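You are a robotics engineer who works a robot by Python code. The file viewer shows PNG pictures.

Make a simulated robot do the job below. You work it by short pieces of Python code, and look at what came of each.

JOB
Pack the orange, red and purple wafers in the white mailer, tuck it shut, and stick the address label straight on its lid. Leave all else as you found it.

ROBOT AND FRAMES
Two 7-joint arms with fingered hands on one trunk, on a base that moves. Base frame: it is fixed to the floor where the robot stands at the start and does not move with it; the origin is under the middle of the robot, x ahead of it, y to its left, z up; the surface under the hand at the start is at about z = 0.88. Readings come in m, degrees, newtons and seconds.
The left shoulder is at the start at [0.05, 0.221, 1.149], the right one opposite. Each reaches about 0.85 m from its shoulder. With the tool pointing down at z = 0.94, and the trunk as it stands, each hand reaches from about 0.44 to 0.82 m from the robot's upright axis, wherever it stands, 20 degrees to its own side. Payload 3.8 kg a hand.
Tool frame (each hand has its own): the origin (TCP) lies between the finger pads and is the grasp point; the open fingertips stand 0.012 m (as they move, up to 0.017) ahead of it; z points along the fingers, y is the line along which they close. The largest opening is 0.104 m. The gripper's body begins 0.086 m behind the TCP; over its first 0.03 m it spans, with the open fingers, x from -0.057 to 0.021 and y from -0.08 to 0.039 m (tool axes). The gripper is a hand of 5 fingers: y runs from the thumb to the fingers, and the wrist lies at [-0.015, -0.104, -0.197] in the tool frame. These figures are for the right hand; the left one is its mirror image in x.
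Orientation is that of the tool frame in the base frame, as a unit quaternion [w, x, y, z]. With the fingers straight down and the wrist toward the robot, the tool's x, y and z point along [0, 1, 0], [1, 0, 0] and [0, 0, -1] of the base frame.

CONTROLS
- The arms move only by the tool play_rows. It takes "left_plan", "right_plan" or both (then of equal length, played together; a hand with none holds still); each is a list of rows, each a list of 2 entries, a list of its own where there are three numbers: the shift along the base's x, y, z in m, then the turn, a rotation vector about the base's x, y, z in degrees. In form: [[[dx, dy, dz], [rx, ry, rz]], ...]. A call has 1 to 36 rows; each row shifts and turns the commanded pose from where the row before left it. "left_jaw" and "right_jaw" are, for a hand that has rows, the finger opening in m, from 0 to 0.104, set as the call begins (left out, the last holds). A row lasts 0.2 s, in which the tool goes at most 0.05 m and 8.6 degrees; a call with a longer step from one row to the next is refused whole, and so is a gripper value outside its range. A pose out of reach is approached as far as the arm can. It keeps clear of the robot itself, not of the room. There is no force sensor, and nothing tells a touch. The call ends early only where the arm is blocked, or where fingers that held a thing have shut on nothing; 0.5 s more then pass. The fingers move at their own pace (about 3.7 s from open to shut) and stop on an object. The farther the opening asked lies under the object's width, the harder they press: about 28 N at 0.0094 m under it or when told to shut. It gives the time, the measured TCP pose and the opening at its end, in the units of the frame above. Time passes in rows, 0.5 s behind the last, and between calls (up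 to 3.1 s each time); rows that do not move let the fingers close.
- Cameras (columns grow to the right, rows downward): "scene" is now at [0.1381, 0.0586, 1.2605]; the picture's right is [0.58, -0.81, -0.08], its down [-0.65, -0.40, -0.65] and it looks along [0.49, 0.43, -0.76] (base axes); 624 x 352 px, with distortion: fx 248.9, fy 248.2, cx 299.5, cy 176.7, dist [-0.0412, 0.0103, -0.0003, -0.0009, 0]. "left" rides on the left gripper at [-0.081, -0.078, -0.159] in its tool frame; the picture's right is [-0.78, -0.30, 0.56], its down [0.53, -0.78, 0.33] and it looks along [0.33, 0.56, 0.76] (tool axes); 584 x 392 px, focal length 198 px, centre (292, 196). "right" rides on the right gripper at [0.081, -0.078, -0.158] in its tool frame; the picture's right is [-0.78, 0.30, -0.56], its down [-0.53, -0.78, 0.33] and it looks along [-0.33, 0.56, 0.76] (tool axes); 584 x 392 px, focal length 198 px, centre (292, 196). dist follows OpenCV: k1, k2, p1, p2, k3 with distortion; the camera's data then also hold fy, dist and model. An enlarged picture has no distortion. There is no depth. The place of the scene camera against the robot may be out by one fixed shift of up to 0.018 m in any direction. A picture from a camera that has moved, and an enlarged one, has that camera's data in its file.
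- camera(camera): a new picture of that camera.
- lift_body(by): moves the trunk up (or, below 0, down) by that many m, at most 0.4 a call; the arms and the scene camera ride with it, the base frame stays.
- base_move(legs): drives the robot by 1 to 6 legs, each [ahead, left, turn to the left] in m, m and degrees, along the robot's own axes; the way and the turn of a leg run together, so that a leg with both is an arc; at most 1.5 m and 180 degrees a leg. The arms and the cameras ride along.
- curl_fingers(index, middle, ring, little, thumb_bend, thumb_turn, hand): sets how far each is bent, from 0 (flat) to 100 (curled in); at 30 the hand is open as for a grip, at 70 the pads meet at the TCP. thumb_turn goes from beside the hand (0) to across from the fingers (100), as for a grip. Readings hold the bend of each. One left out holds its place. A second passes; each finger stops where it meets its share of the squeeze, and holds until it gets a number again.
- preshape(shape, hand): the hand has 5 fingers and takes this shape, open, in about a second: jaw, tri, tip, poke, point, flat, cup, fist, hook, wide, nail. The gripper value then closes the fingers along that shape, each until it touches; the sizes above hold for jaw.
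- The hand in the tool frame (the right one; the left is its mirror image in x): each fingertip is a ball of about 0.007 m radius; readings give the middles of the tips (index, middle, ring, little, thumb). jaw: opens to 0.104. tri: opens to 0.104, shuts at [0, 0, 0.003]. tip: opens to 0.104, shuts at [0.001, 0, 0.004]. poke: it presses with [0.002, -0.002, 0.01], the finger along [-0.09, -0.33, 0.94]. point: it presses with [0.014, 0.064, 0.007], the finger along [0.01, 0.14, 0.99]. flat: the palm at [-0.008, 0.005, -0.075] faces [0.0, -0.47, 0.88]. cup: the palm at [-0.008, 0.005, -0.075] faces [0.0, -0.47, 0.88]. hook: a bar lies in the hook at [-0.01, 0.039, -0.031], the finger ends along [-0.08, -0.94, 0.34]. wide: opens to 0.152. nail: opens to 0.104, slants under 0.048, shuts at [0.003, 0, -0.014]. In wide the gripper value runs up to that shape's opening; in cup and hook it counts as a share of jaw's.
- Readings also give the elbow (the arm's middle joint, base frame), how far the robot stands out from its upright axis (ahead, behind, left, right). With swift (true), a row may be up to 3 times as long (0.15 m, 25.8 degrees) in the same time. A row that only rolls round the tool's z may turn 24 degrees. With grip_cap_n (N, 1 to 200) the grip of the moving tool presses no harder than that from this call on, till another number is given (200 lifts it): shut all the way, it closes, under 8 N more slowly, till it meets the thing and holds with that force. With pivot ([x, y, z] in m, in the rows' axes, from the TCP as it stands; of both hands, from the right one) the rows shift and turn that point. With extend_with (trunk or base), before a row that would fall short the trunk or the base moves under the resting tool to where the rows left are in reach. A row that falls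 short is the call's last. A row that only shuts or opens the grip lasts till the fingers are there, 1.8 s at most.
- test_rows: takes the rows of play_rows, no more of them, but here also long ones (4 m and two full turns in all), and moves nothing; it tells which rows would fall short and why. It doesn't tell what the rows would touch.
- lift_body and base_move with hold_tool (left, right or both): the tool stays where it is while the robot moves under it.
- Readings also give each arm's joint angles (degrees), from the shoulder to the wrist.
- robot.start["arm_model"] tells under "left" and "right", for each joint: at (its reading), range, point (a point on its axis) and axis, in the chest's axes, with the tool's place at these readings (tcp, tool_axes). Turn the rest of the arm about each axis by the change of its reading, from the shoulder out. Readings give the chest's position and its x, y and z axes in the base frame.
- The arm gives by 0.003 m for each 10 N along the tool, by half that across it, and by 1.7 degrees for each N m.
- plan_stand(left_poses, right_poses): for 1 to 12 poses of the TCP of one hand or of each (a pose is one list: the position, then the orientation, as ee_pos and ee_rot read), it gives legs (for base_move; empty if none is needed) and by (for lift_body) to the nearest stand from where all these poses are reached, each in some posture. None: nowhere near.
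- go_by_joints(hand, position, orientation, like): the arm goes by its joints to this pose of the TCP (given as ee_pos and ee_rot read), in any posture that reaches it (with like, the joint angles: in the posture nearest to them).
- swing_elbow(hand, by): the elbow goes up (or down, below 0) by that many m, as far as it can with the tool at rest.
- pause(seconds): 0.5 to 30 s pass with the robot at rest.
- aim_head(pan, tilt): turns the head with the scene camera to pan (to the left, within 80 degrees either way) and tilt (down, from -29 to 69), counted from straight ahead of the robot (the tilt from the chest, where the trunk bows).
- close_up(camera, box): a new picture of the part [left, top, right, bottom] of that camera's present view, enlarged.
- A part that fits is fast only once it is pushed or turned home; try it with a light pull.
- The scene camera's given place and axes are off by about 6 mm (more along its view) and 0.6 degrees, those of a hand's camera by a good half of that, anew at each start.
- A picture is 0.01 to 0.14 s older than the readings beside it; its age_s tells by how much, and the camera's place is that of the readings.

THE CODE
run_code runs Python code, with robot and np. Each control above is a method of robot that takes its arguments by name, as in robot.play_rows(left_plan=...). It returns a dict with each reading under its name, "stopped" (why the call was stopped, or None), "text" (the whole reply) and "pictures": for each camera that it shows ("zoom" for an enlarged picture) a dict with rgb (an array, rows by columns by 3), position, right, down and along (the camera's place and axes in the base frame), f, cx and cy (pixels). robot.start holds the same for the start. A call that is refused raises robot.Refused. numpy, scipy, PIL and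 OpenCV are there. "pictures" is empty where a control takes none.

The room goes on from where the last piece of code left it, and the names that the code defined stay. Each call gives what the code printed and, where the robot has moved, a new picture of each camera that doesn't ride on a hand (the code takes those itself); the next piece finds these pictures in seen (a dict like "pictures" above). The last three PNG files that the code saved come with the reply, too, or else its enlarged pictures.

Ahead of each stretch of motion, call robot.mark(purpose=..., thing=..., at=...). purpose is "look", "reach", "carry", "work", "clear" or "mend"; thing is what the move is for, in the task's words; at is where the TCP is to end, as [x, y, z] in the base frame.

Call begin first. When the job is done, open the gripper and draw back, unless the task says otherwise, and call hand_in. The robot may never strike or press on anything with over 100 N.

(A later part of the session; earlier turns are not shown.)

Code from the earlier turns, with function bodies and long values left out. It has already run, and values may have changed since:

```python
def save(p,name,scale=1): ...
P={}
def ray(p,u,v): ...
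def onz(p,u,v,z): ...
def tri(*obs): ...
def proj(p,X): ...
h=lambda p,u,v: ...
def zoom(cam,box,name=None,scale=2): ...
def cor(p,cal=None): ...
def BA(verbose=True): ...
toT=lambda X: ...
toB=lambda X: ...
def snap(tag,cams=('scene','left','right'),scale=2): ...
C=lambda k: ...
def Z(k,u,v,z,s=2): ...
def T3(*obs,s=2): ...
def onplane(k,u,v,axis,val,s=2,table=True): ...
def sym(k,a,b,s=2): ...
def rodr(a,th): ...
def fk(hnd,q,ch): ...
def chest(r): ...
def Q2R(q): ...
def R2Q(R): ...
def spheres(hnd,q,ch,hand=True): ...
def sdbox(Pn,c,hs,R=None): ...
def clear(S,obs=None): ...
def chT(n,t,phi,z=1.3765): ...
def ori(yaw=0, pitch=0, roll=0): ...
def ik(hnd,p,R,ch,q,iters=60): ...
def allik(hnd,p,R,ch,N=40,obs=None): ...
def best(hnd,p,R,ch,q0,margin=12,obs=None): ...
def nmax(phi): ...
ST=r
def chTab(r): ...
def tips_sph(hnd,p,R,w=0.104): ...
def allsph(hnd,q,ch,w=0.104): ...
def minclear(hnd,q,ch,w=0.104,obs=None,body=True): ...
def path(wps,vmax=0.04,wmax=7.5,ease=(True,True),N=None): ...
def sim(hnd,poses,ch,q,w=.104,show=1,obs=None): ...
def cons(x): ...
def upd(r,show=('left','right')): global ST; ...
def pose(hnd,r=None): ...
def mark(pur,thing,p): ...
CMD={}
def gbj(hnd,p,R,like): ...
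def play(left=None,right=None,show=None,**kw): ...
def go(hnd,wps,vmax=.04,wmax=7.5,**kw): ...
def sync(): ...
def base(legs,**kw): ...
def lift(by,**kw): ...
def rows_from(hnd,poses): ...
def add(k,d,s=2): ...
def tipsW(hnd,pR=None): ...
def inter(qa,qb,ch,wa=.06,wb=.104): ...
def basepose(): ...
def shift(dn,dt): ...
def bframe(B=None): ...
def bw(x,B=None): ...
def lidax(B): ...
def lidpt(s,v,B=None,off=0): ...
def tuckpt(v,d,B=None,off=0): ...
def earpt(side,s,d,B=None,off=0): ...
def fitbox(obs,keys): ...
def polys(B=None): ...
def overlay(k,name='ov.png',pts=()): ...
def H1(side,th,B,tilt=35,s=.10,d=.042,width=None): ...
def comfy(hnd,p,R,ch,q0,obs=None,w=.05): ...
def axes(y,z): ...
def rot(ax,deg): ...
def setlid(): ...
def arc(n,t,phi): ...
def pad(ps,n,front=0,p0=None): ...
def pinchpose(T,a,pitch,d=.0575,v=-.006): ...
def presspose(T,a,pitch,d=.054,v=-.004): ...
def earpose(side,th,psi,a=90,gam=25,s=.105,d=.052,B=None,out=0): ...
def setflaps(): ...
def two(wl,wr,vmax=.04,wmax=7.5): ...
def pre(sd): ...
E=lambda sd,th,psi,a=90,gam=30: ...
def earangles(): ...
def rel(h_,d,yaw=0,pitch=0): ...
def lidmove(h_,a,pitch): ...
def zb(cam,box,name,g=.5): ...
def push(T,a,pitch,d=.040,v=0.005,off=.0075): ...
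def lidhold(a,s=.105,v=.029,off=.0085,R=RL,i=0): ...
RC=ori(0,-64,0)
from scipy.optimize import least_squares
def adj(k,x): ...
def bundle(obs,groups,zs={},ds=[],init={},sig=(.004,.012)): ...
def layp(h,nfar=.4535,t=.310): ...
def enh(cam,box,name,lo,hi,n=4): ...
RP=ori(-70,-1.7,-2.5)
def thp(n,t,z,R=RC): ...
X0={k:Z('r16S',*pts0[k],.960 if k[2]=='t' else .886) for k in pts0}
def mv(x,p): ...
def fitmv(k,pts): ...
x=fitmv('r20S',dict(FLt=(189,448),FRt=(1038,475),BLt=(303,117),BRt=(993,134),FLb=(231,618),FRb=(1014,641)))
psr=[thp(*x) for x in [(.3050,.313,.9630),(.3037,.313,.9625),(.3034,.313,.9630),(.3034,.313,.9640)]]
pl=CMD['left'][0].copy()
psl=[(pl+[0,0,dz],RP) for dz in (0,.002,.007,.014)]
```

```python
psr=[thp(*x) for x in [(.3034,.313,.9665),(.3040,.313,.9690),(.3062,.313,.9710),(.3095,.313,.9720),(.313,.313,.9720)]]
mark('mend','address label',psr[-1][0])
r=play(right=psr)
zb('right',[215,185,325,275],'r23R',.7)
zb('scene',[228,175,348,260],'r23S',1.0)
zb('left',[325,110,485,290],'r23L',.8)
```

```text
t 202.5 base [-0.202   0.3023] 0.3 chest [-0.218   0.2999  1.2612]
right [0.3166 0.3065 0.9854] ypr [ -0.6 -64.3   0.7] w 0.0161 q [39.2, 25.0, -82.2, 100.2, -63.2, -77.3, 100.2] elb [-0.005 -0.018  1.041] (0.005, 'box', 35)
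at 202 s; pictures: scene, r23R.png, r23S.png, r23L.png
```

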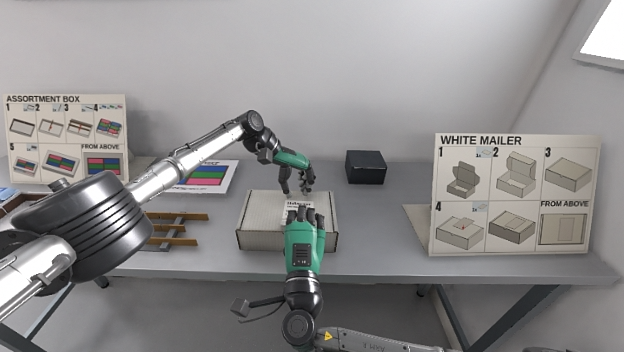

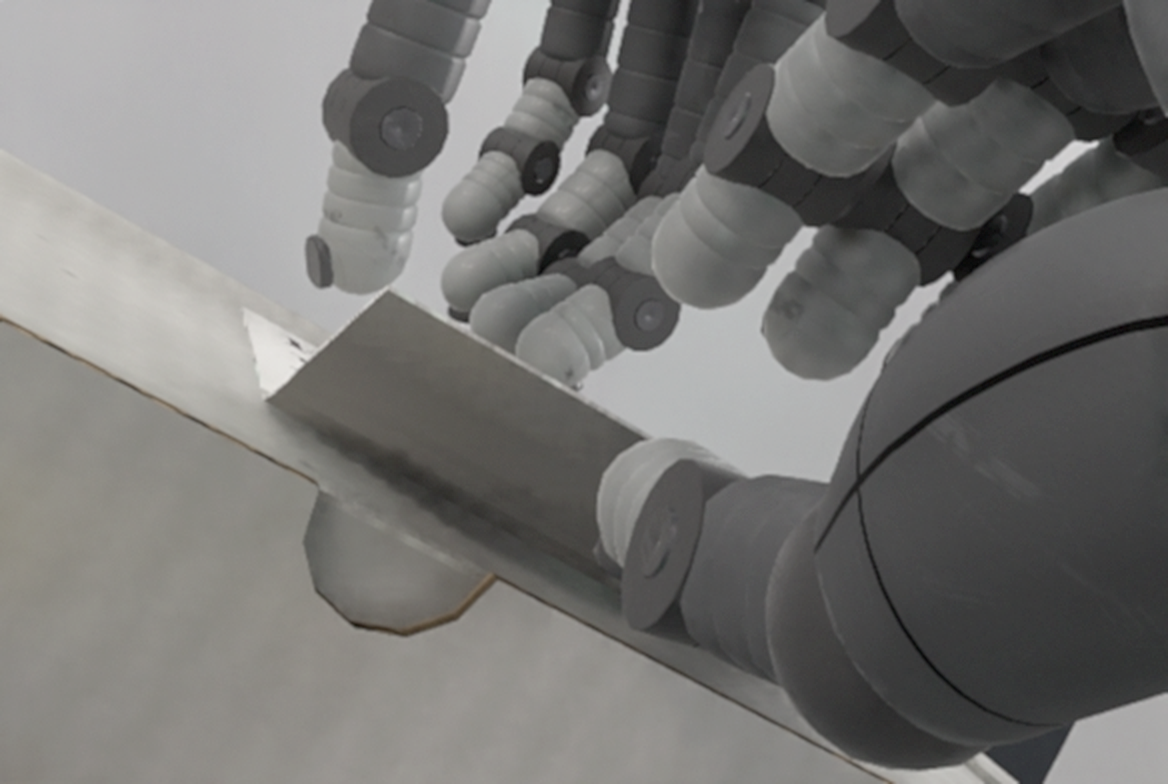

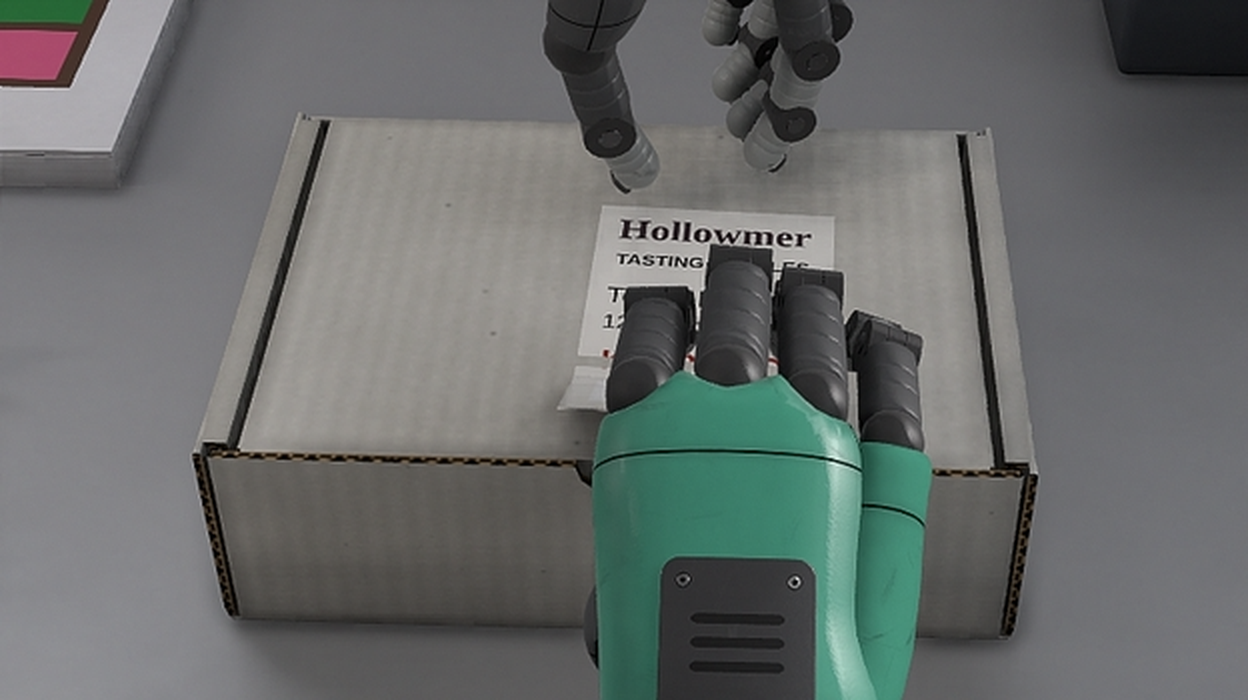

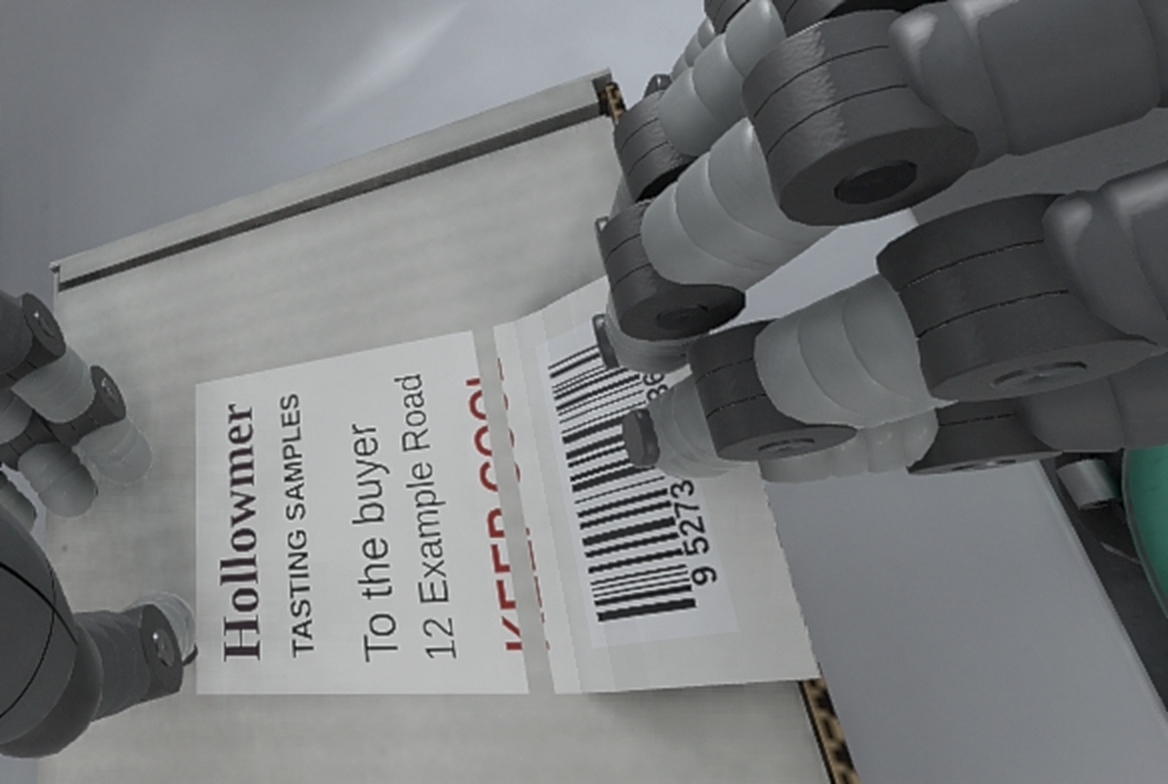

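```python
RQ=ori(-70,4,-2.5)
pl=np.array([.438,.307,.9670])
psl=[(pl+[-.001,0,.008],ori(-70,2,-2.5)),(pl+[0,0,.003],RQ),(pl,RQ)]
psr=[CMD['right']]*3+[thp(*x) for x in [(.315,.313,.9718),(.3175,.313,.9715),(.320,.313,.9712),(.3225,.313,.971)]]
print(robot.test_rows(left_plan=rows_from('left',psl))['text'][:30])
mark('mend','address label',psr[-1][0])
r=play(left=pad(psl,len(psr)),right=psr)
zb('right',[215,185,325,275],'r24R',.7)
zb('scene',[228,175,348,260],'r24S',1.0)
zb('left',[325,110,485,290],'r24L',.8)
print(ST['right_fingertips'],ST['left_fingertips'])
```

```text
left hand would fall short: ro
t 203.3 base [-0.202   0.3023] 0.3 chest [-0.2182  0.2999  1.2615]
left [0.4364 0.3064 0.9719] ypr [-69.8   2.5  -2.5] w 0.0247 q [82.8, -6.9, -71.2, 8.8, 100.4, -67.3, -62.3] elb [0.105 0.461 1.224] (-0.002, 'lid', 32)
right [0.3168 0.3062 0.9854] ypr [ -0.6 -64.2   0.4] w 0.0162 q [39.1, 25.0, -82.2, 100.1, -63.2, -77.3, 100.2] elb [-0.005 -0.018  1.041] (0.004, 'box', 35)
[[0.0056, 0.015, 0.004], [-0.0101, 0.015, 0.0038], [-0.0273, 0.016, 0.0003], [-0.0433, 0.0182, -0.0119], [-0.0008, -0.0161, 0.003]] [[-0.0053, 0.0202, 0.0041], [0.0113, 0.0199, 0.0031], [0.0272, 0.0209, 0.0], [0.0418, 0.0222, -0.0115], [0.0003, -0.0213, 0.0033]]
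at 203 s; pictures: scene, r24R.png, r24S.png, r24L.png
```

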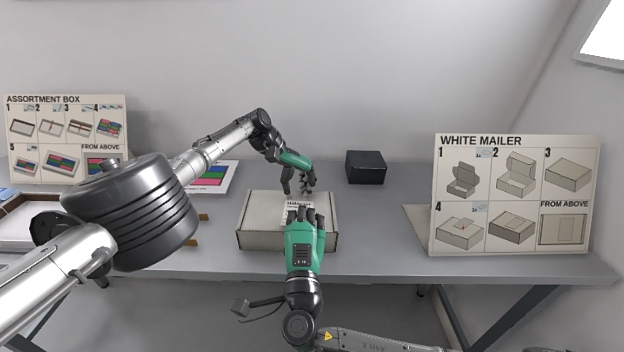

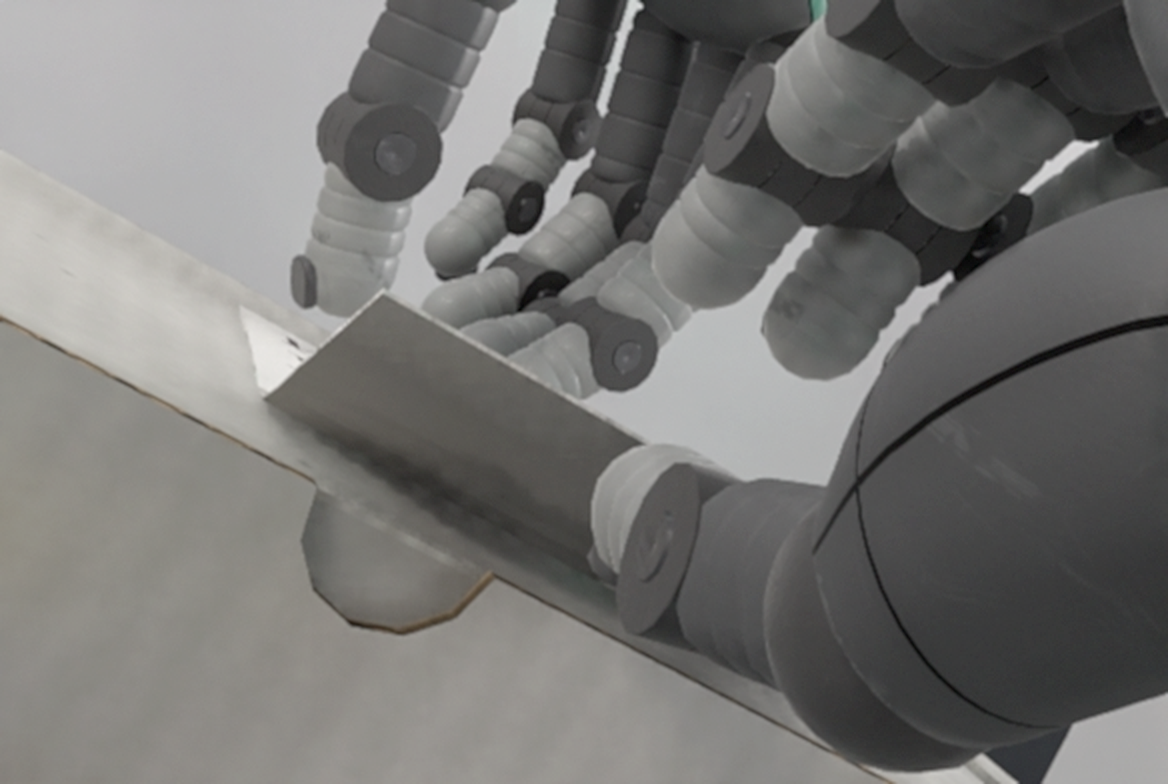

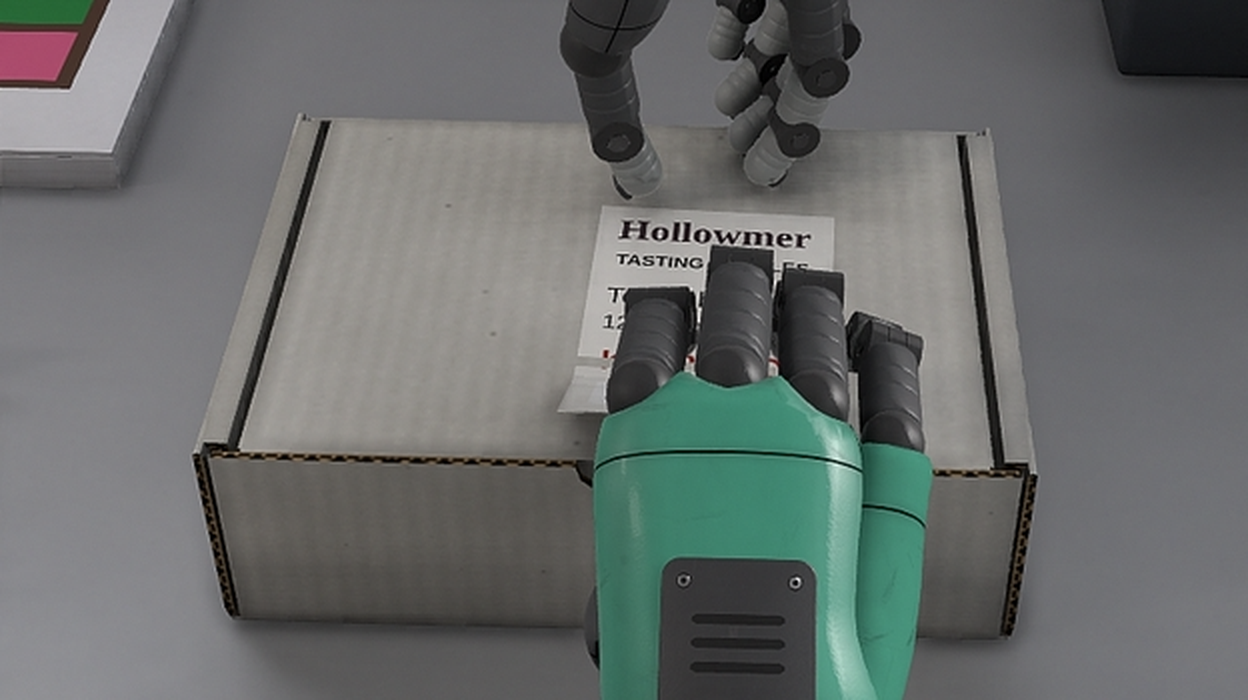

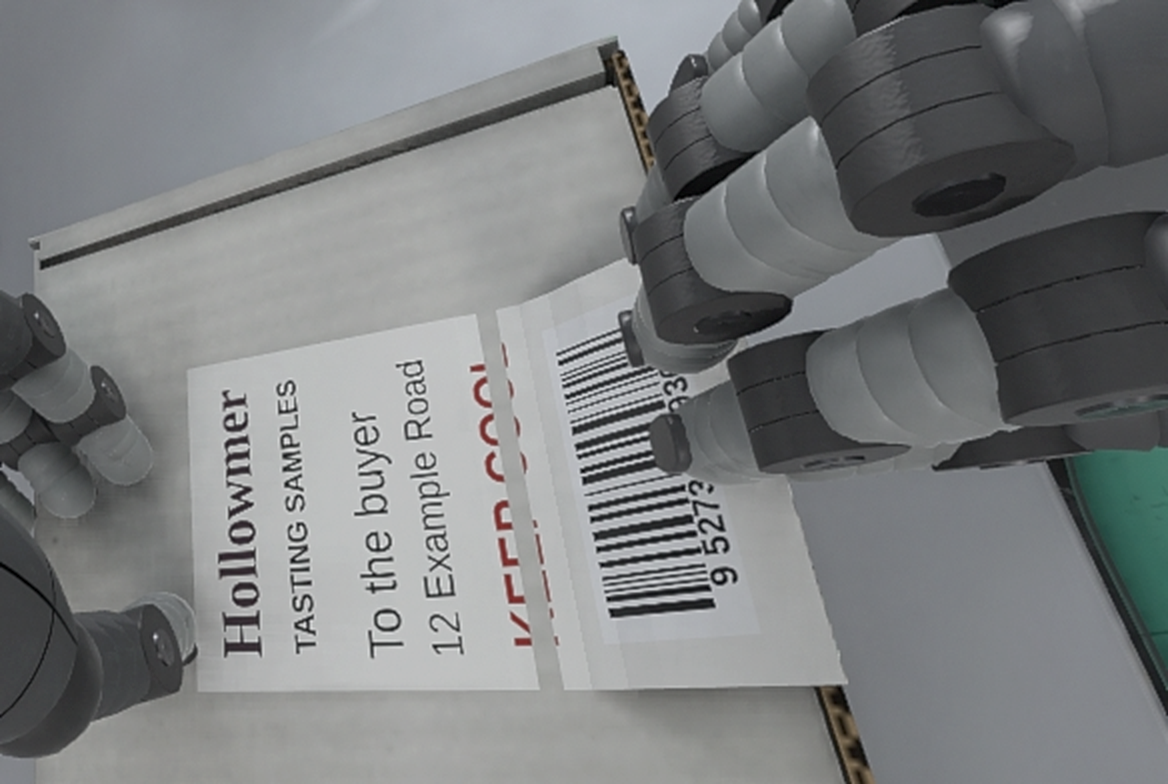

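```python
print(r['stopped']);print([l for l in r['text'].split('\n') if 'short' in l or 'row' in l]);print({k:v for k,v in r.items() if 'short' in k or 'row' in k})
z=[[[0,0,0],[0,0,0]]]
print(robot.test_rows(left_plan=z,right_plan=z)['text'])
print('L row2',np.array([toB(p) for p in tipsW('left',psl[1])]).round(3).tolist())
print('L read',np.array([toB(p) for p in tipsW('left')]).round(3).tolist())
print('R prev',np.array([toB(p) for p in tipsW('right',thp(.313,.313,.972))]).round(3).tolist())
print('R read',np.array([toB(p) for p in tipsW('right')]).round(3).tolist())
print(CMD['left'][0],CMD['right'][0])
```

```text
None
['left hand out of reach, approached as far as the arm can: row 2 (row 2: the arm is stretched; short by 0.003 m and 1.0 degrees)']
{}
every row is in reach
left fingertips at the last pose, as now bent (base frame): [[0.363, 0.376, 0.967], [0.377, 0.385, 0.966], [0.391, 0.393, 0.969], [0.405, 0.4, 0.981], [0.345, 0.414, 0.97]]
right fingertips at the last pose, as now bent (base frame): [[0.249, 0.377, 0.997], [0.253, 0.36, 0.997], [0.253, 0.344, 0.999], [0.247, 0.326, 1.006], [0.236, 0.368, 0.969]]
L row2 [[0.365, 0.377, 0.965], [0.378, 0.387, 0.965], [0.393, 0.394, 0.967], [0.406, 0.401, 0.978], [0.347, 0.415, 0.968]]
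L read [[0.363, 0.376, 0.967], [0.377, 0.386, 0.967], [0.391, 0.393, 0.97], [0.405, 0.4, 0.981], [0.345, 0.414, 0.97]]
R prev [[0.25, 0.377, 0.998], [0.254, 0.362, 0.998], [0.255, 0.344, 1.0], [0.249, 0.326, 1.008], [0.238, 0.368, 0.97]]
R read [[0.249, 0.377, 0.997], [0.252, 0.361, 0.997], [0.253, 0.344, 1.0], [0.247, 0.326, 1.007], [0.236, 0.368, 0.97]]
[0.438 0.307 0.967] [0.3276 0.306  0.9851]
at 203 s; pictures: scene
```

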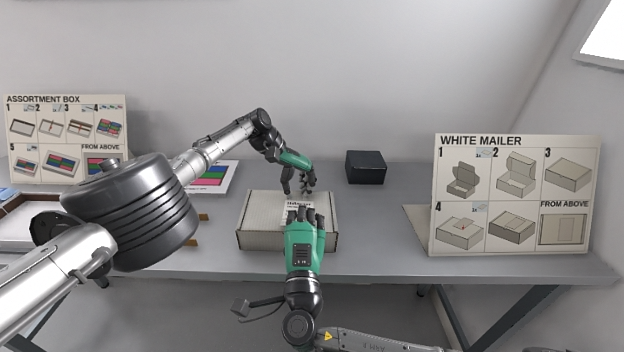

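```python
CMD['right']=thp(.313,.313,.972)
p,R=pose('left');CMD['left']=(p+[.001,.001,.001],R)
_play0=play
def play(left=None,right=None,**kw):
    a={h+'_plan':rows_from(h,ps) for h,ps in (('left',left),('right',right)) if ps is not None}
    t=robot.test_rows(**a)['text']
    assert t.startswith('every row'),t[:400]
    r=_play0(left=left,right=right,**kw)
    if 'out of reach' in r['text'] or r['stopped']:
        sync();raise RuntimeError('fell short or stopped: '+str(r['stopped']))
    return r
pl=np.array([.385,.406,.9652])
psl=path([CMD['left'],(np.array([.428,.325,.982]),RP),(pl+[.004,-.012,.016],RP),(pl+[0,0,.004],RP)],vmax=.025)+[(pl,RP)]
ch=chTab(ST);qR=np.array(ST['right_joint angles']);qL=np.array(ST['left_joint angles'])
Q=sim('left',psl,ch,qL,.026,2);d=[inter(q,qR,ch,.026,0.016) for q in Q];print(d)
assert min(d)>.02
mark('mend','white mailer',pl)
r=play(left=psl)
zb('right',[150,140,320,280],'r25R',.8)
zb('scene',[228,175,348,260],'r25S',1.0)
zb('left',[265,90,445,290],'r25L',.8)
print(ST['left_fingertips'])
```

```text
0 [0.433 0.315 0.978] [ 84.  -9. -69.   2. 103. -69. -68.] 0.004 (0.004, 'lid', 32) [0.1  0.45 1.23]
2 [0.413 0.35  0.982] [ 84.  -5. -67.   2. 104. -74. -72.] 0.022 (0.006, 'lid', 33) [0.11 0.47 1.23]
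4 [0.391 0.389 0.981] [ 84.  -1. -66.   2. 104. -80. -74.] 0.039 (0.002, 'lid', 33) [0.11 0.49 1.23]
6 [0.385 0.406 0.969] [ 82.   0. -65.   2. 103. -81. -77.] 0.042 (-0.011, 'lid', 33) [0.11 0.5  1.22]
7 [0.385 0.406 0.965] [ 82.   0. -65.   2. 103. -80. -77.] 0.041 (-0.014, 'box', 33) [0.11 0.5  1.22]
[0.086, 0.091, 0.088, 0.087, 0.088, 0.09, 0.091, 0.091]
t 205.3 base [-0.202   0.3023] 0.3 chest [-0.2182  0.2999  1.2611]
left [0.3839 0.4045 0.9653] ypr [-70.   -1.4  -2.5] w 0.0266 q [69.4, 30.9, -66.7, 64.3, 96.4, -64.3, -46.8] elb [0.065 0.646 1.166] (-0.006, 'lid', 35)
[[-0.0053, 0.0202, 0.0041], [0.0113, 0.0199, 0.0031], [0.0272, 0.0209, 0.0], [0.0418, 0.0222, -0.0115], [0.0003, -0.0213, 0.0033]]
at 205 s; pictures: scene, r25R.png, r25S.png, r25L.png
```

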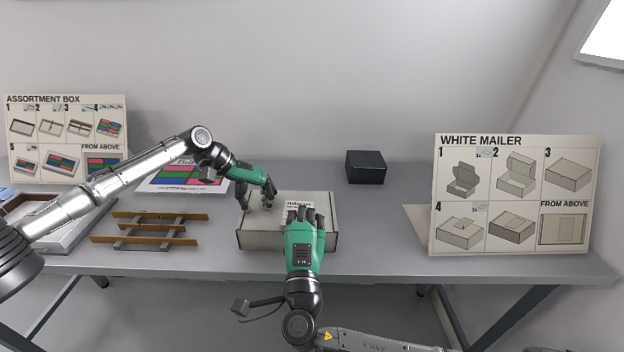

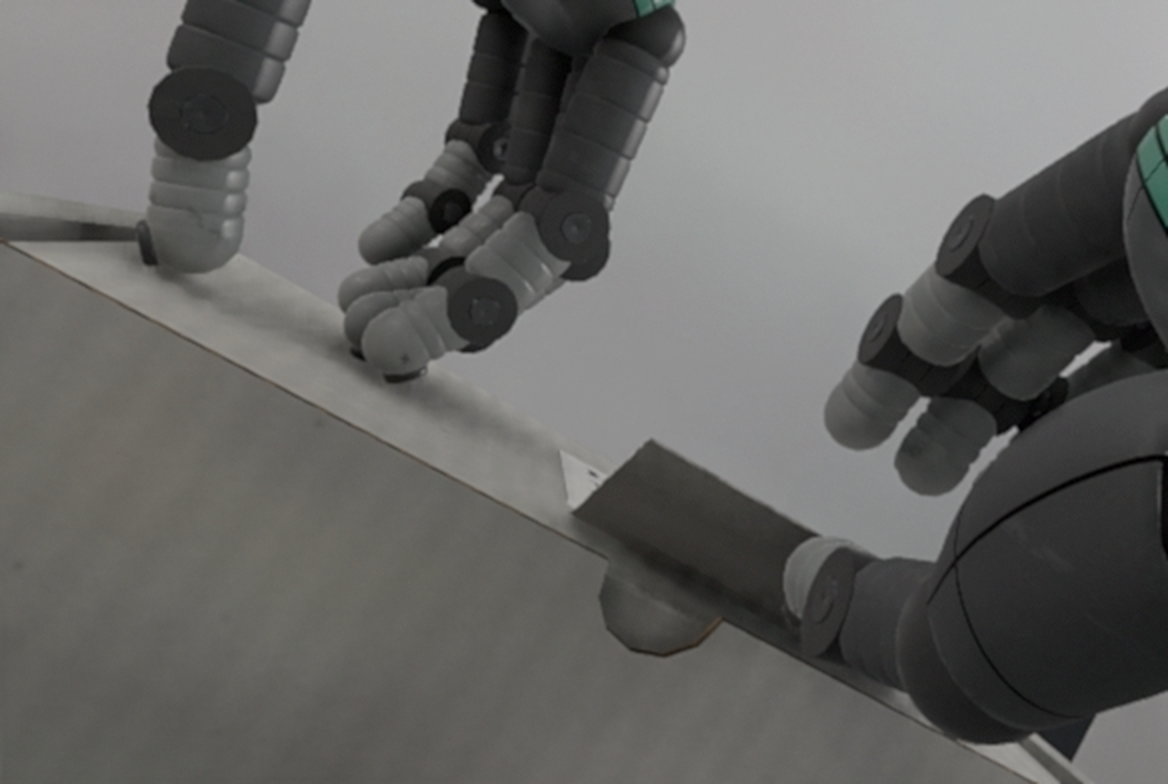

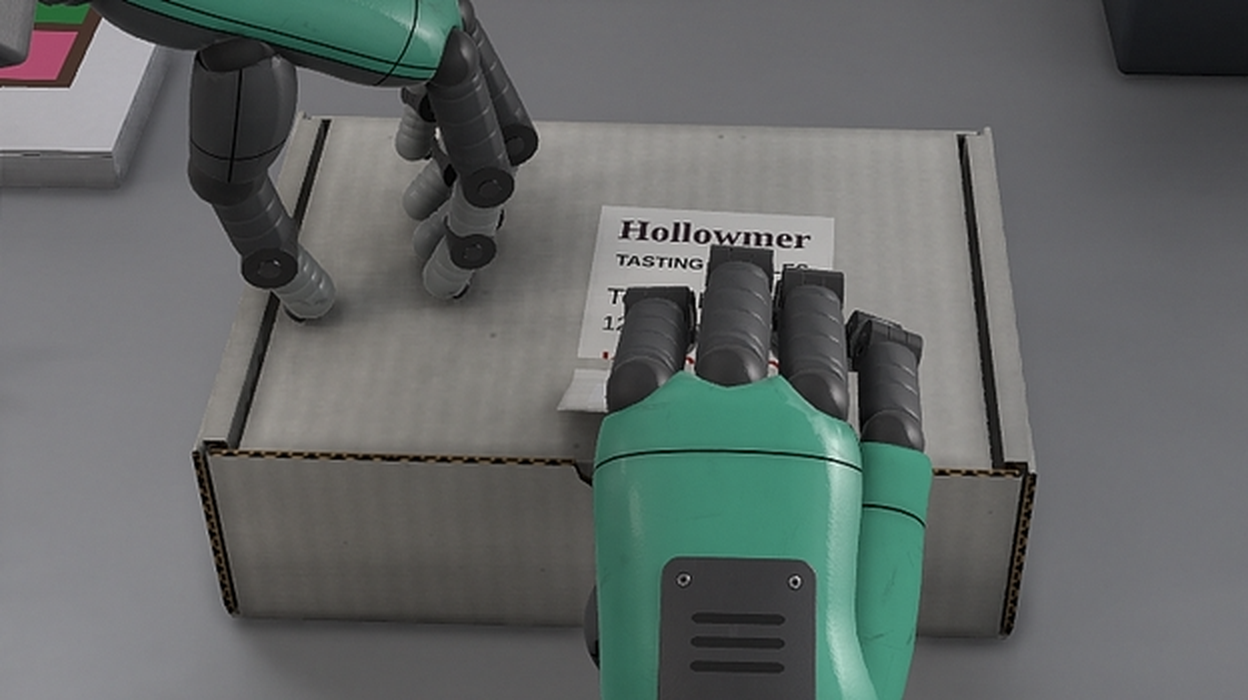

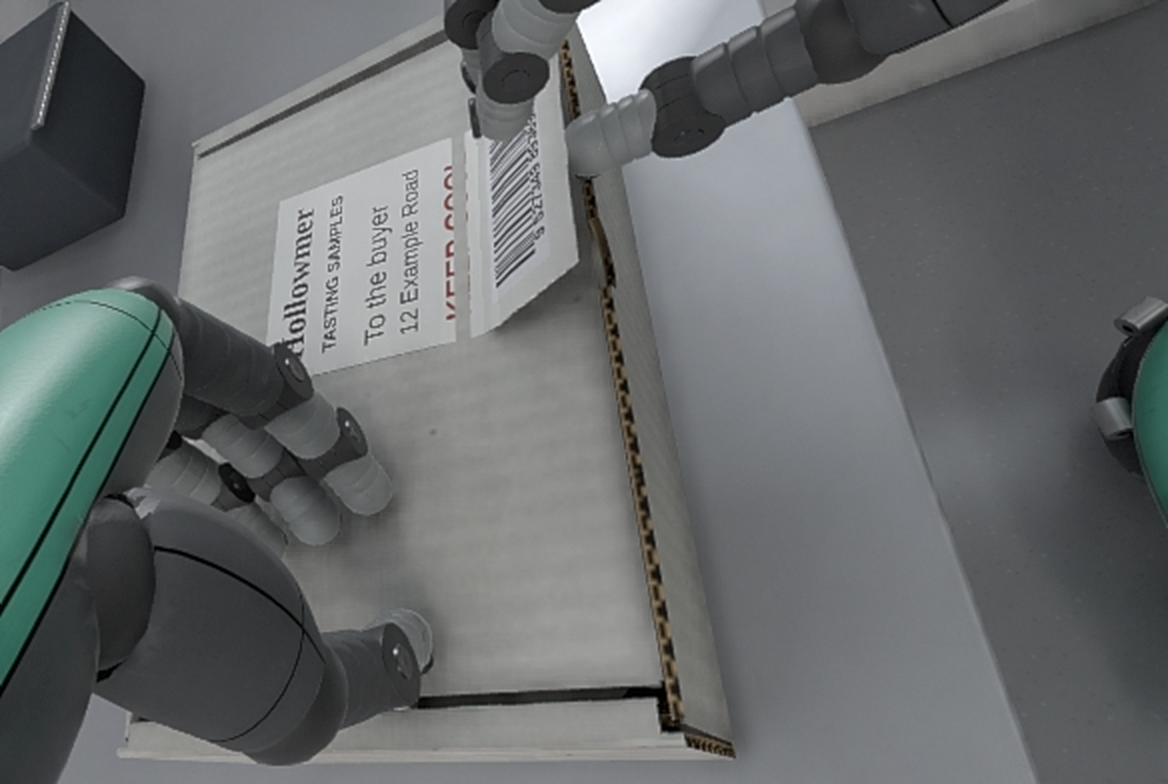

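```python
zb('left',[322,95,392,175],'r26L',.9)
zb('right',[258,228,300,262],'r26R',.6)
```

```text
at 205 s; pictures: r26L.png, r26R.png
```

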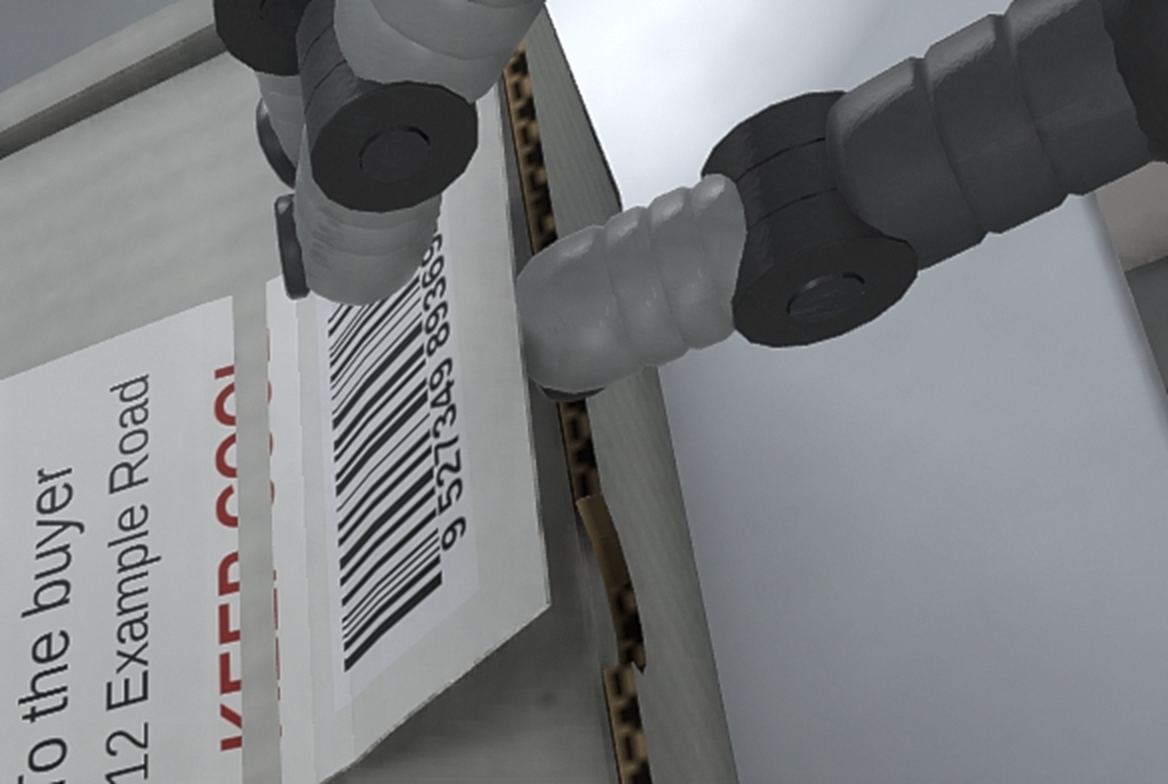

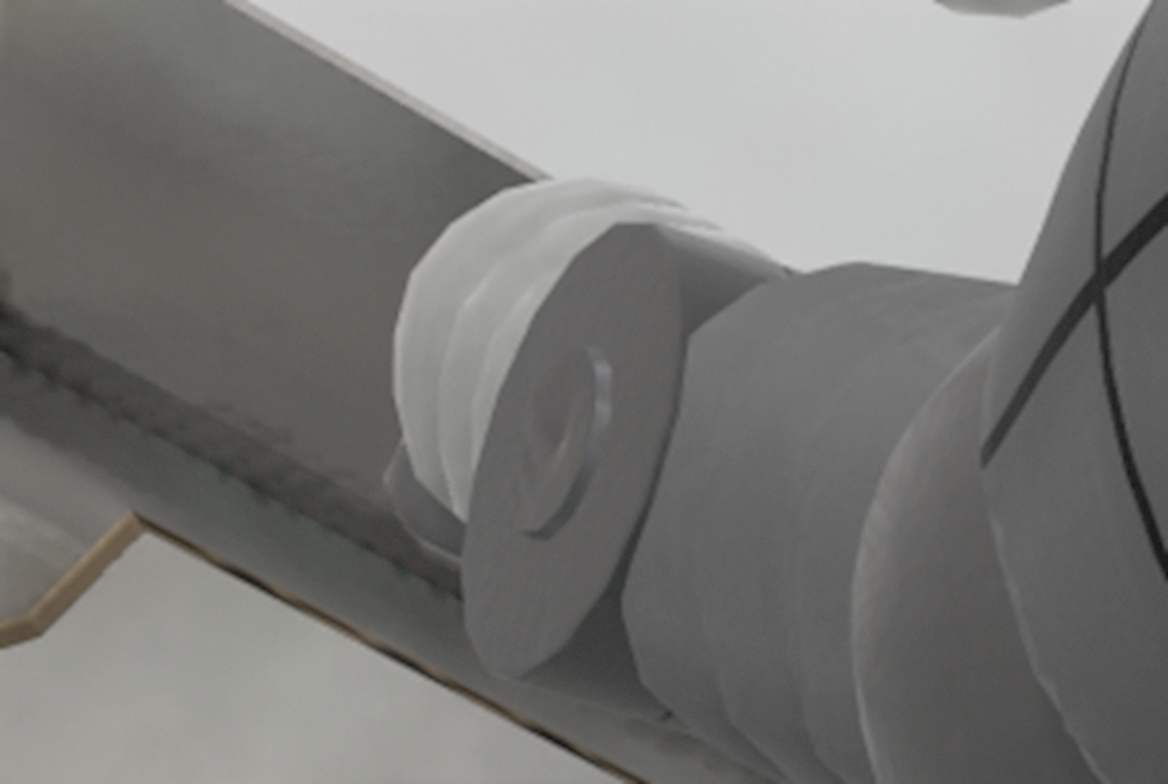

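```python
pl=CMD['left'][0]+[0,0,-.002]
psr=[CMD['right']]+[thp(*x) for x in [(.3138,.309,.9722),(.315,.305,.9724),(.3168,.309,.9724),(.319,.313,.9722)]]
mark('mend','address label',psr[-1][0])
r=play(left=pad([(pl,RP)],len(psr)),right=psr)
zb('right',[215,185,325,275],'r27R',.7)
zb('scene',[228,175,348,260],'r27S',1.0)
zb('left',[300,90,410,195],'r27L',.9)
print(ST['right_fingertips'][4],ST['left_fingertips'])
```

```text
t 207.5 base [-0.202   0.3024] 0.3 chest [-0.2183  0.3     1.2611]
left [0.3839 0.4055 0.9654] ypr [-69.9  -1.5  -2.3] w 0.0276 q [69.3, 30.7, -66.7, 64.1, 96.3, -64.2, -47.0] elb [0.07  0.652 1.165] (-0.008, 'lid', 35)
right [0.3218 0.3061 0.9844] ypr [ -0.6 -64.3   0.7] w 0.0156 q [39.4, 24.5, -81.7, 99.0, -63.1, -76.5, 100.5] elb [-0.005 -0.016  1.037] (0.002, 'box', 35)
[-0.0008, -0.0161, 0.003] [[-0.0053, 0.0202, 0.0041], [0.0111, 0.02, 0.0033], [0.0272, 0.0209, 0.0], [0.0418, 0.0222, -0.0115], [0.0003, -0.0213, 0.0033]]
at 208 s; pictures: scene, r27R.png, r27S.png, r27L.png
```

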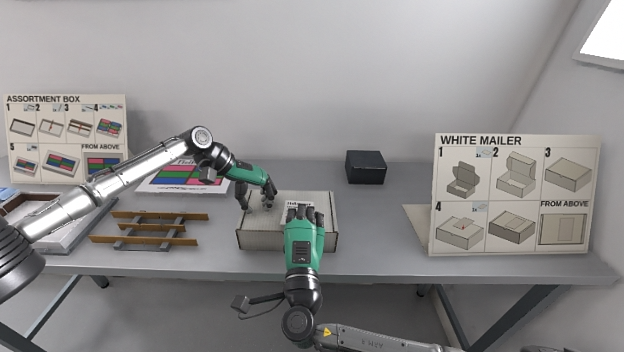

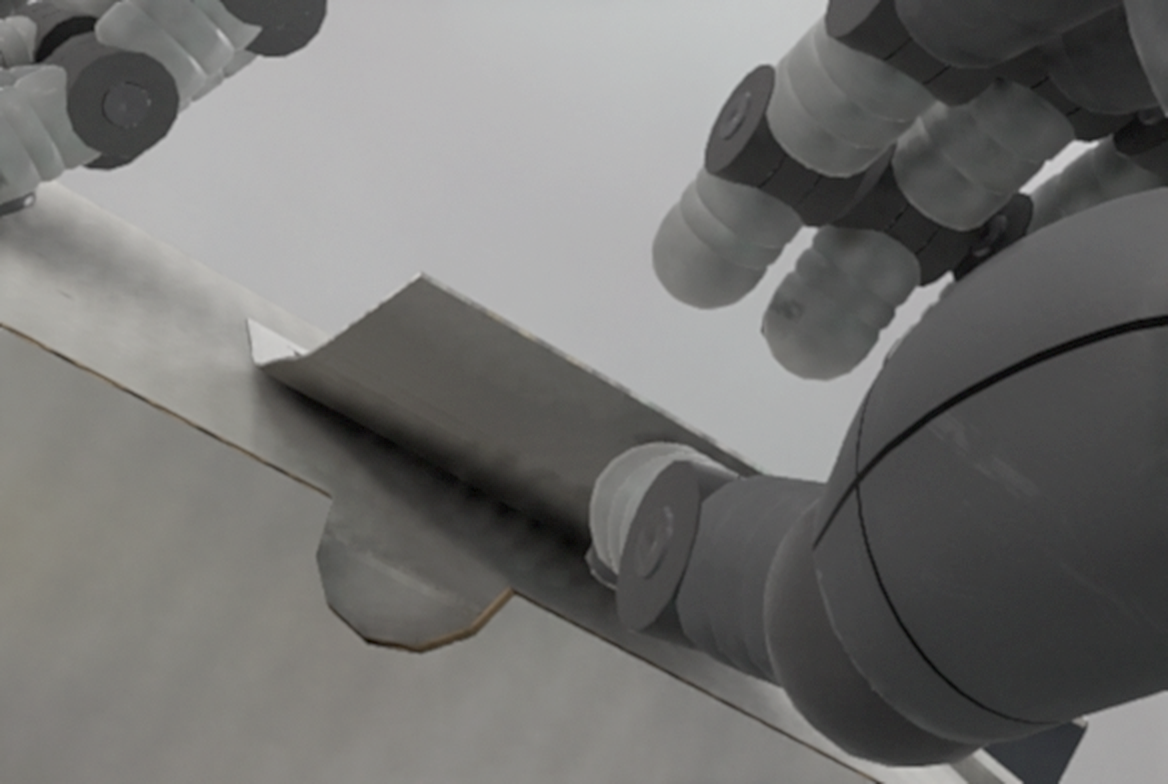

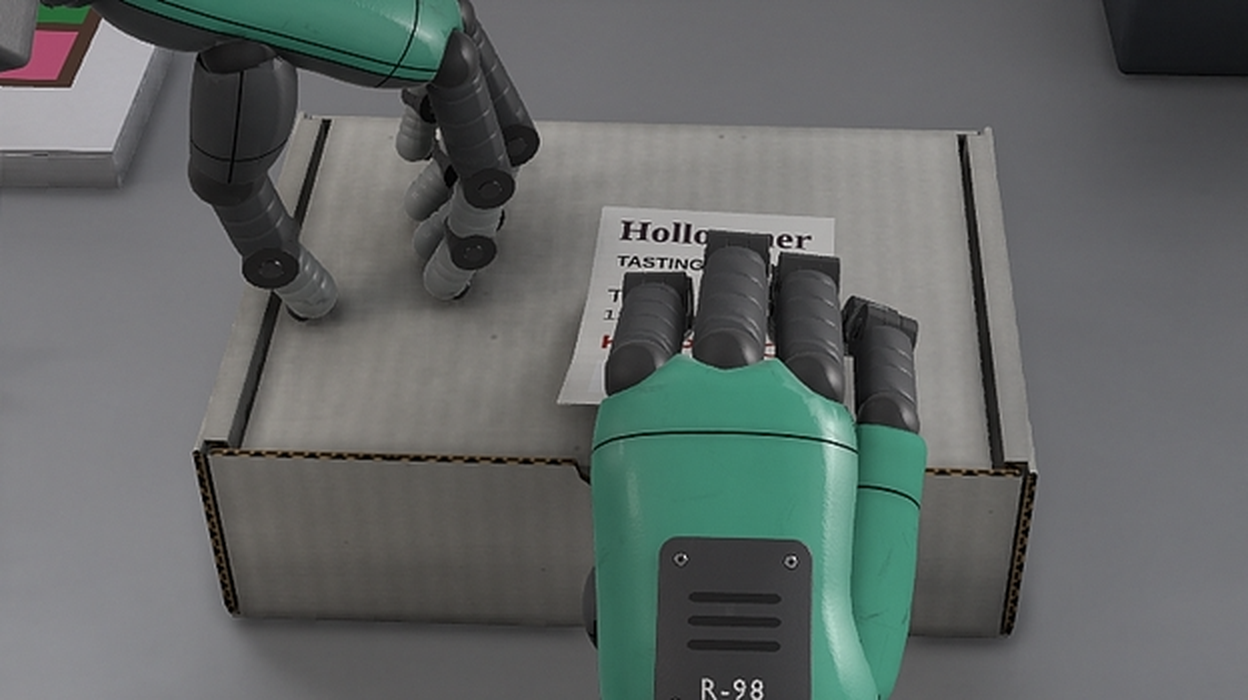

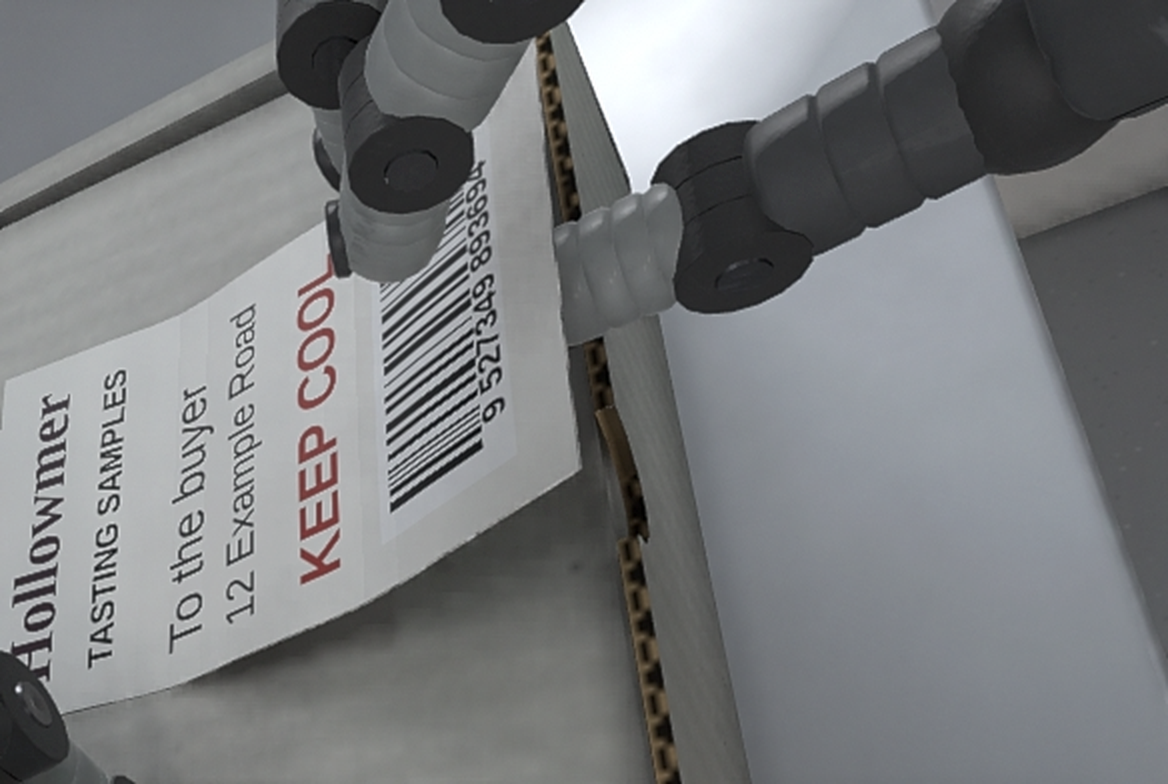

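```python
psr=[thp(*x) for x in [(.3215,.3145,.9724),(.324,.316,.9724)]]
mark('mend','address label',psr[-1][0])
r=play(right=psr)
zb('left',[300,90,410,195],'r28L0',.9)
r=play(right=[CMD['right']],right_jaw=0.0,grip_cap_n=9)
zb('right',[215,185,325,275],'r28R',.7)
zb('scene',[228,175,348,260],'r28S',1.0)
zb('left',[290,80,400,195],'r28L',.9)
print(ST['right_fingertips'])
```

```text
t 208.4 base [-0.202   0.3024] 0.3 chest [-0.2185  0.3     1.2613]
right [0.3279 0.3087 0.9846] ypr [ -0.6 -64.3   0.7] w 0.0156 q [40.7, 23.9, -82.5, 97.8, -62.1, -76.7, 101.1] elb [ 0.003 -0.011  1.042] (0.001, 'lid', 35)
t 209.5 base [-0.202   0.3023] 0.3 chest [-0.2185  0.2998  1.2613]
right [0.3282 0.3083 0.9848] ypr [ -0.5 -64.3   0.3] w 0.0 q [40.8, 23.9, -82.5, 97.8, -62.0, -76.7, 101.0] elb [ 0.003 -0.011  1.042] (0.008, 'lid', 35)
[[0.0064, 0.0064, 0.0042], [-0.0111, 0.0065, 0.0042], [-0.0266, 0.002, 0.0002], [-0.0428, 0.0051, -0.0126], [-0.0006, -0.0058, 0.0032]]
at 210 s; pictures: scene, r28R.png, r28S.png, r28L.png
```

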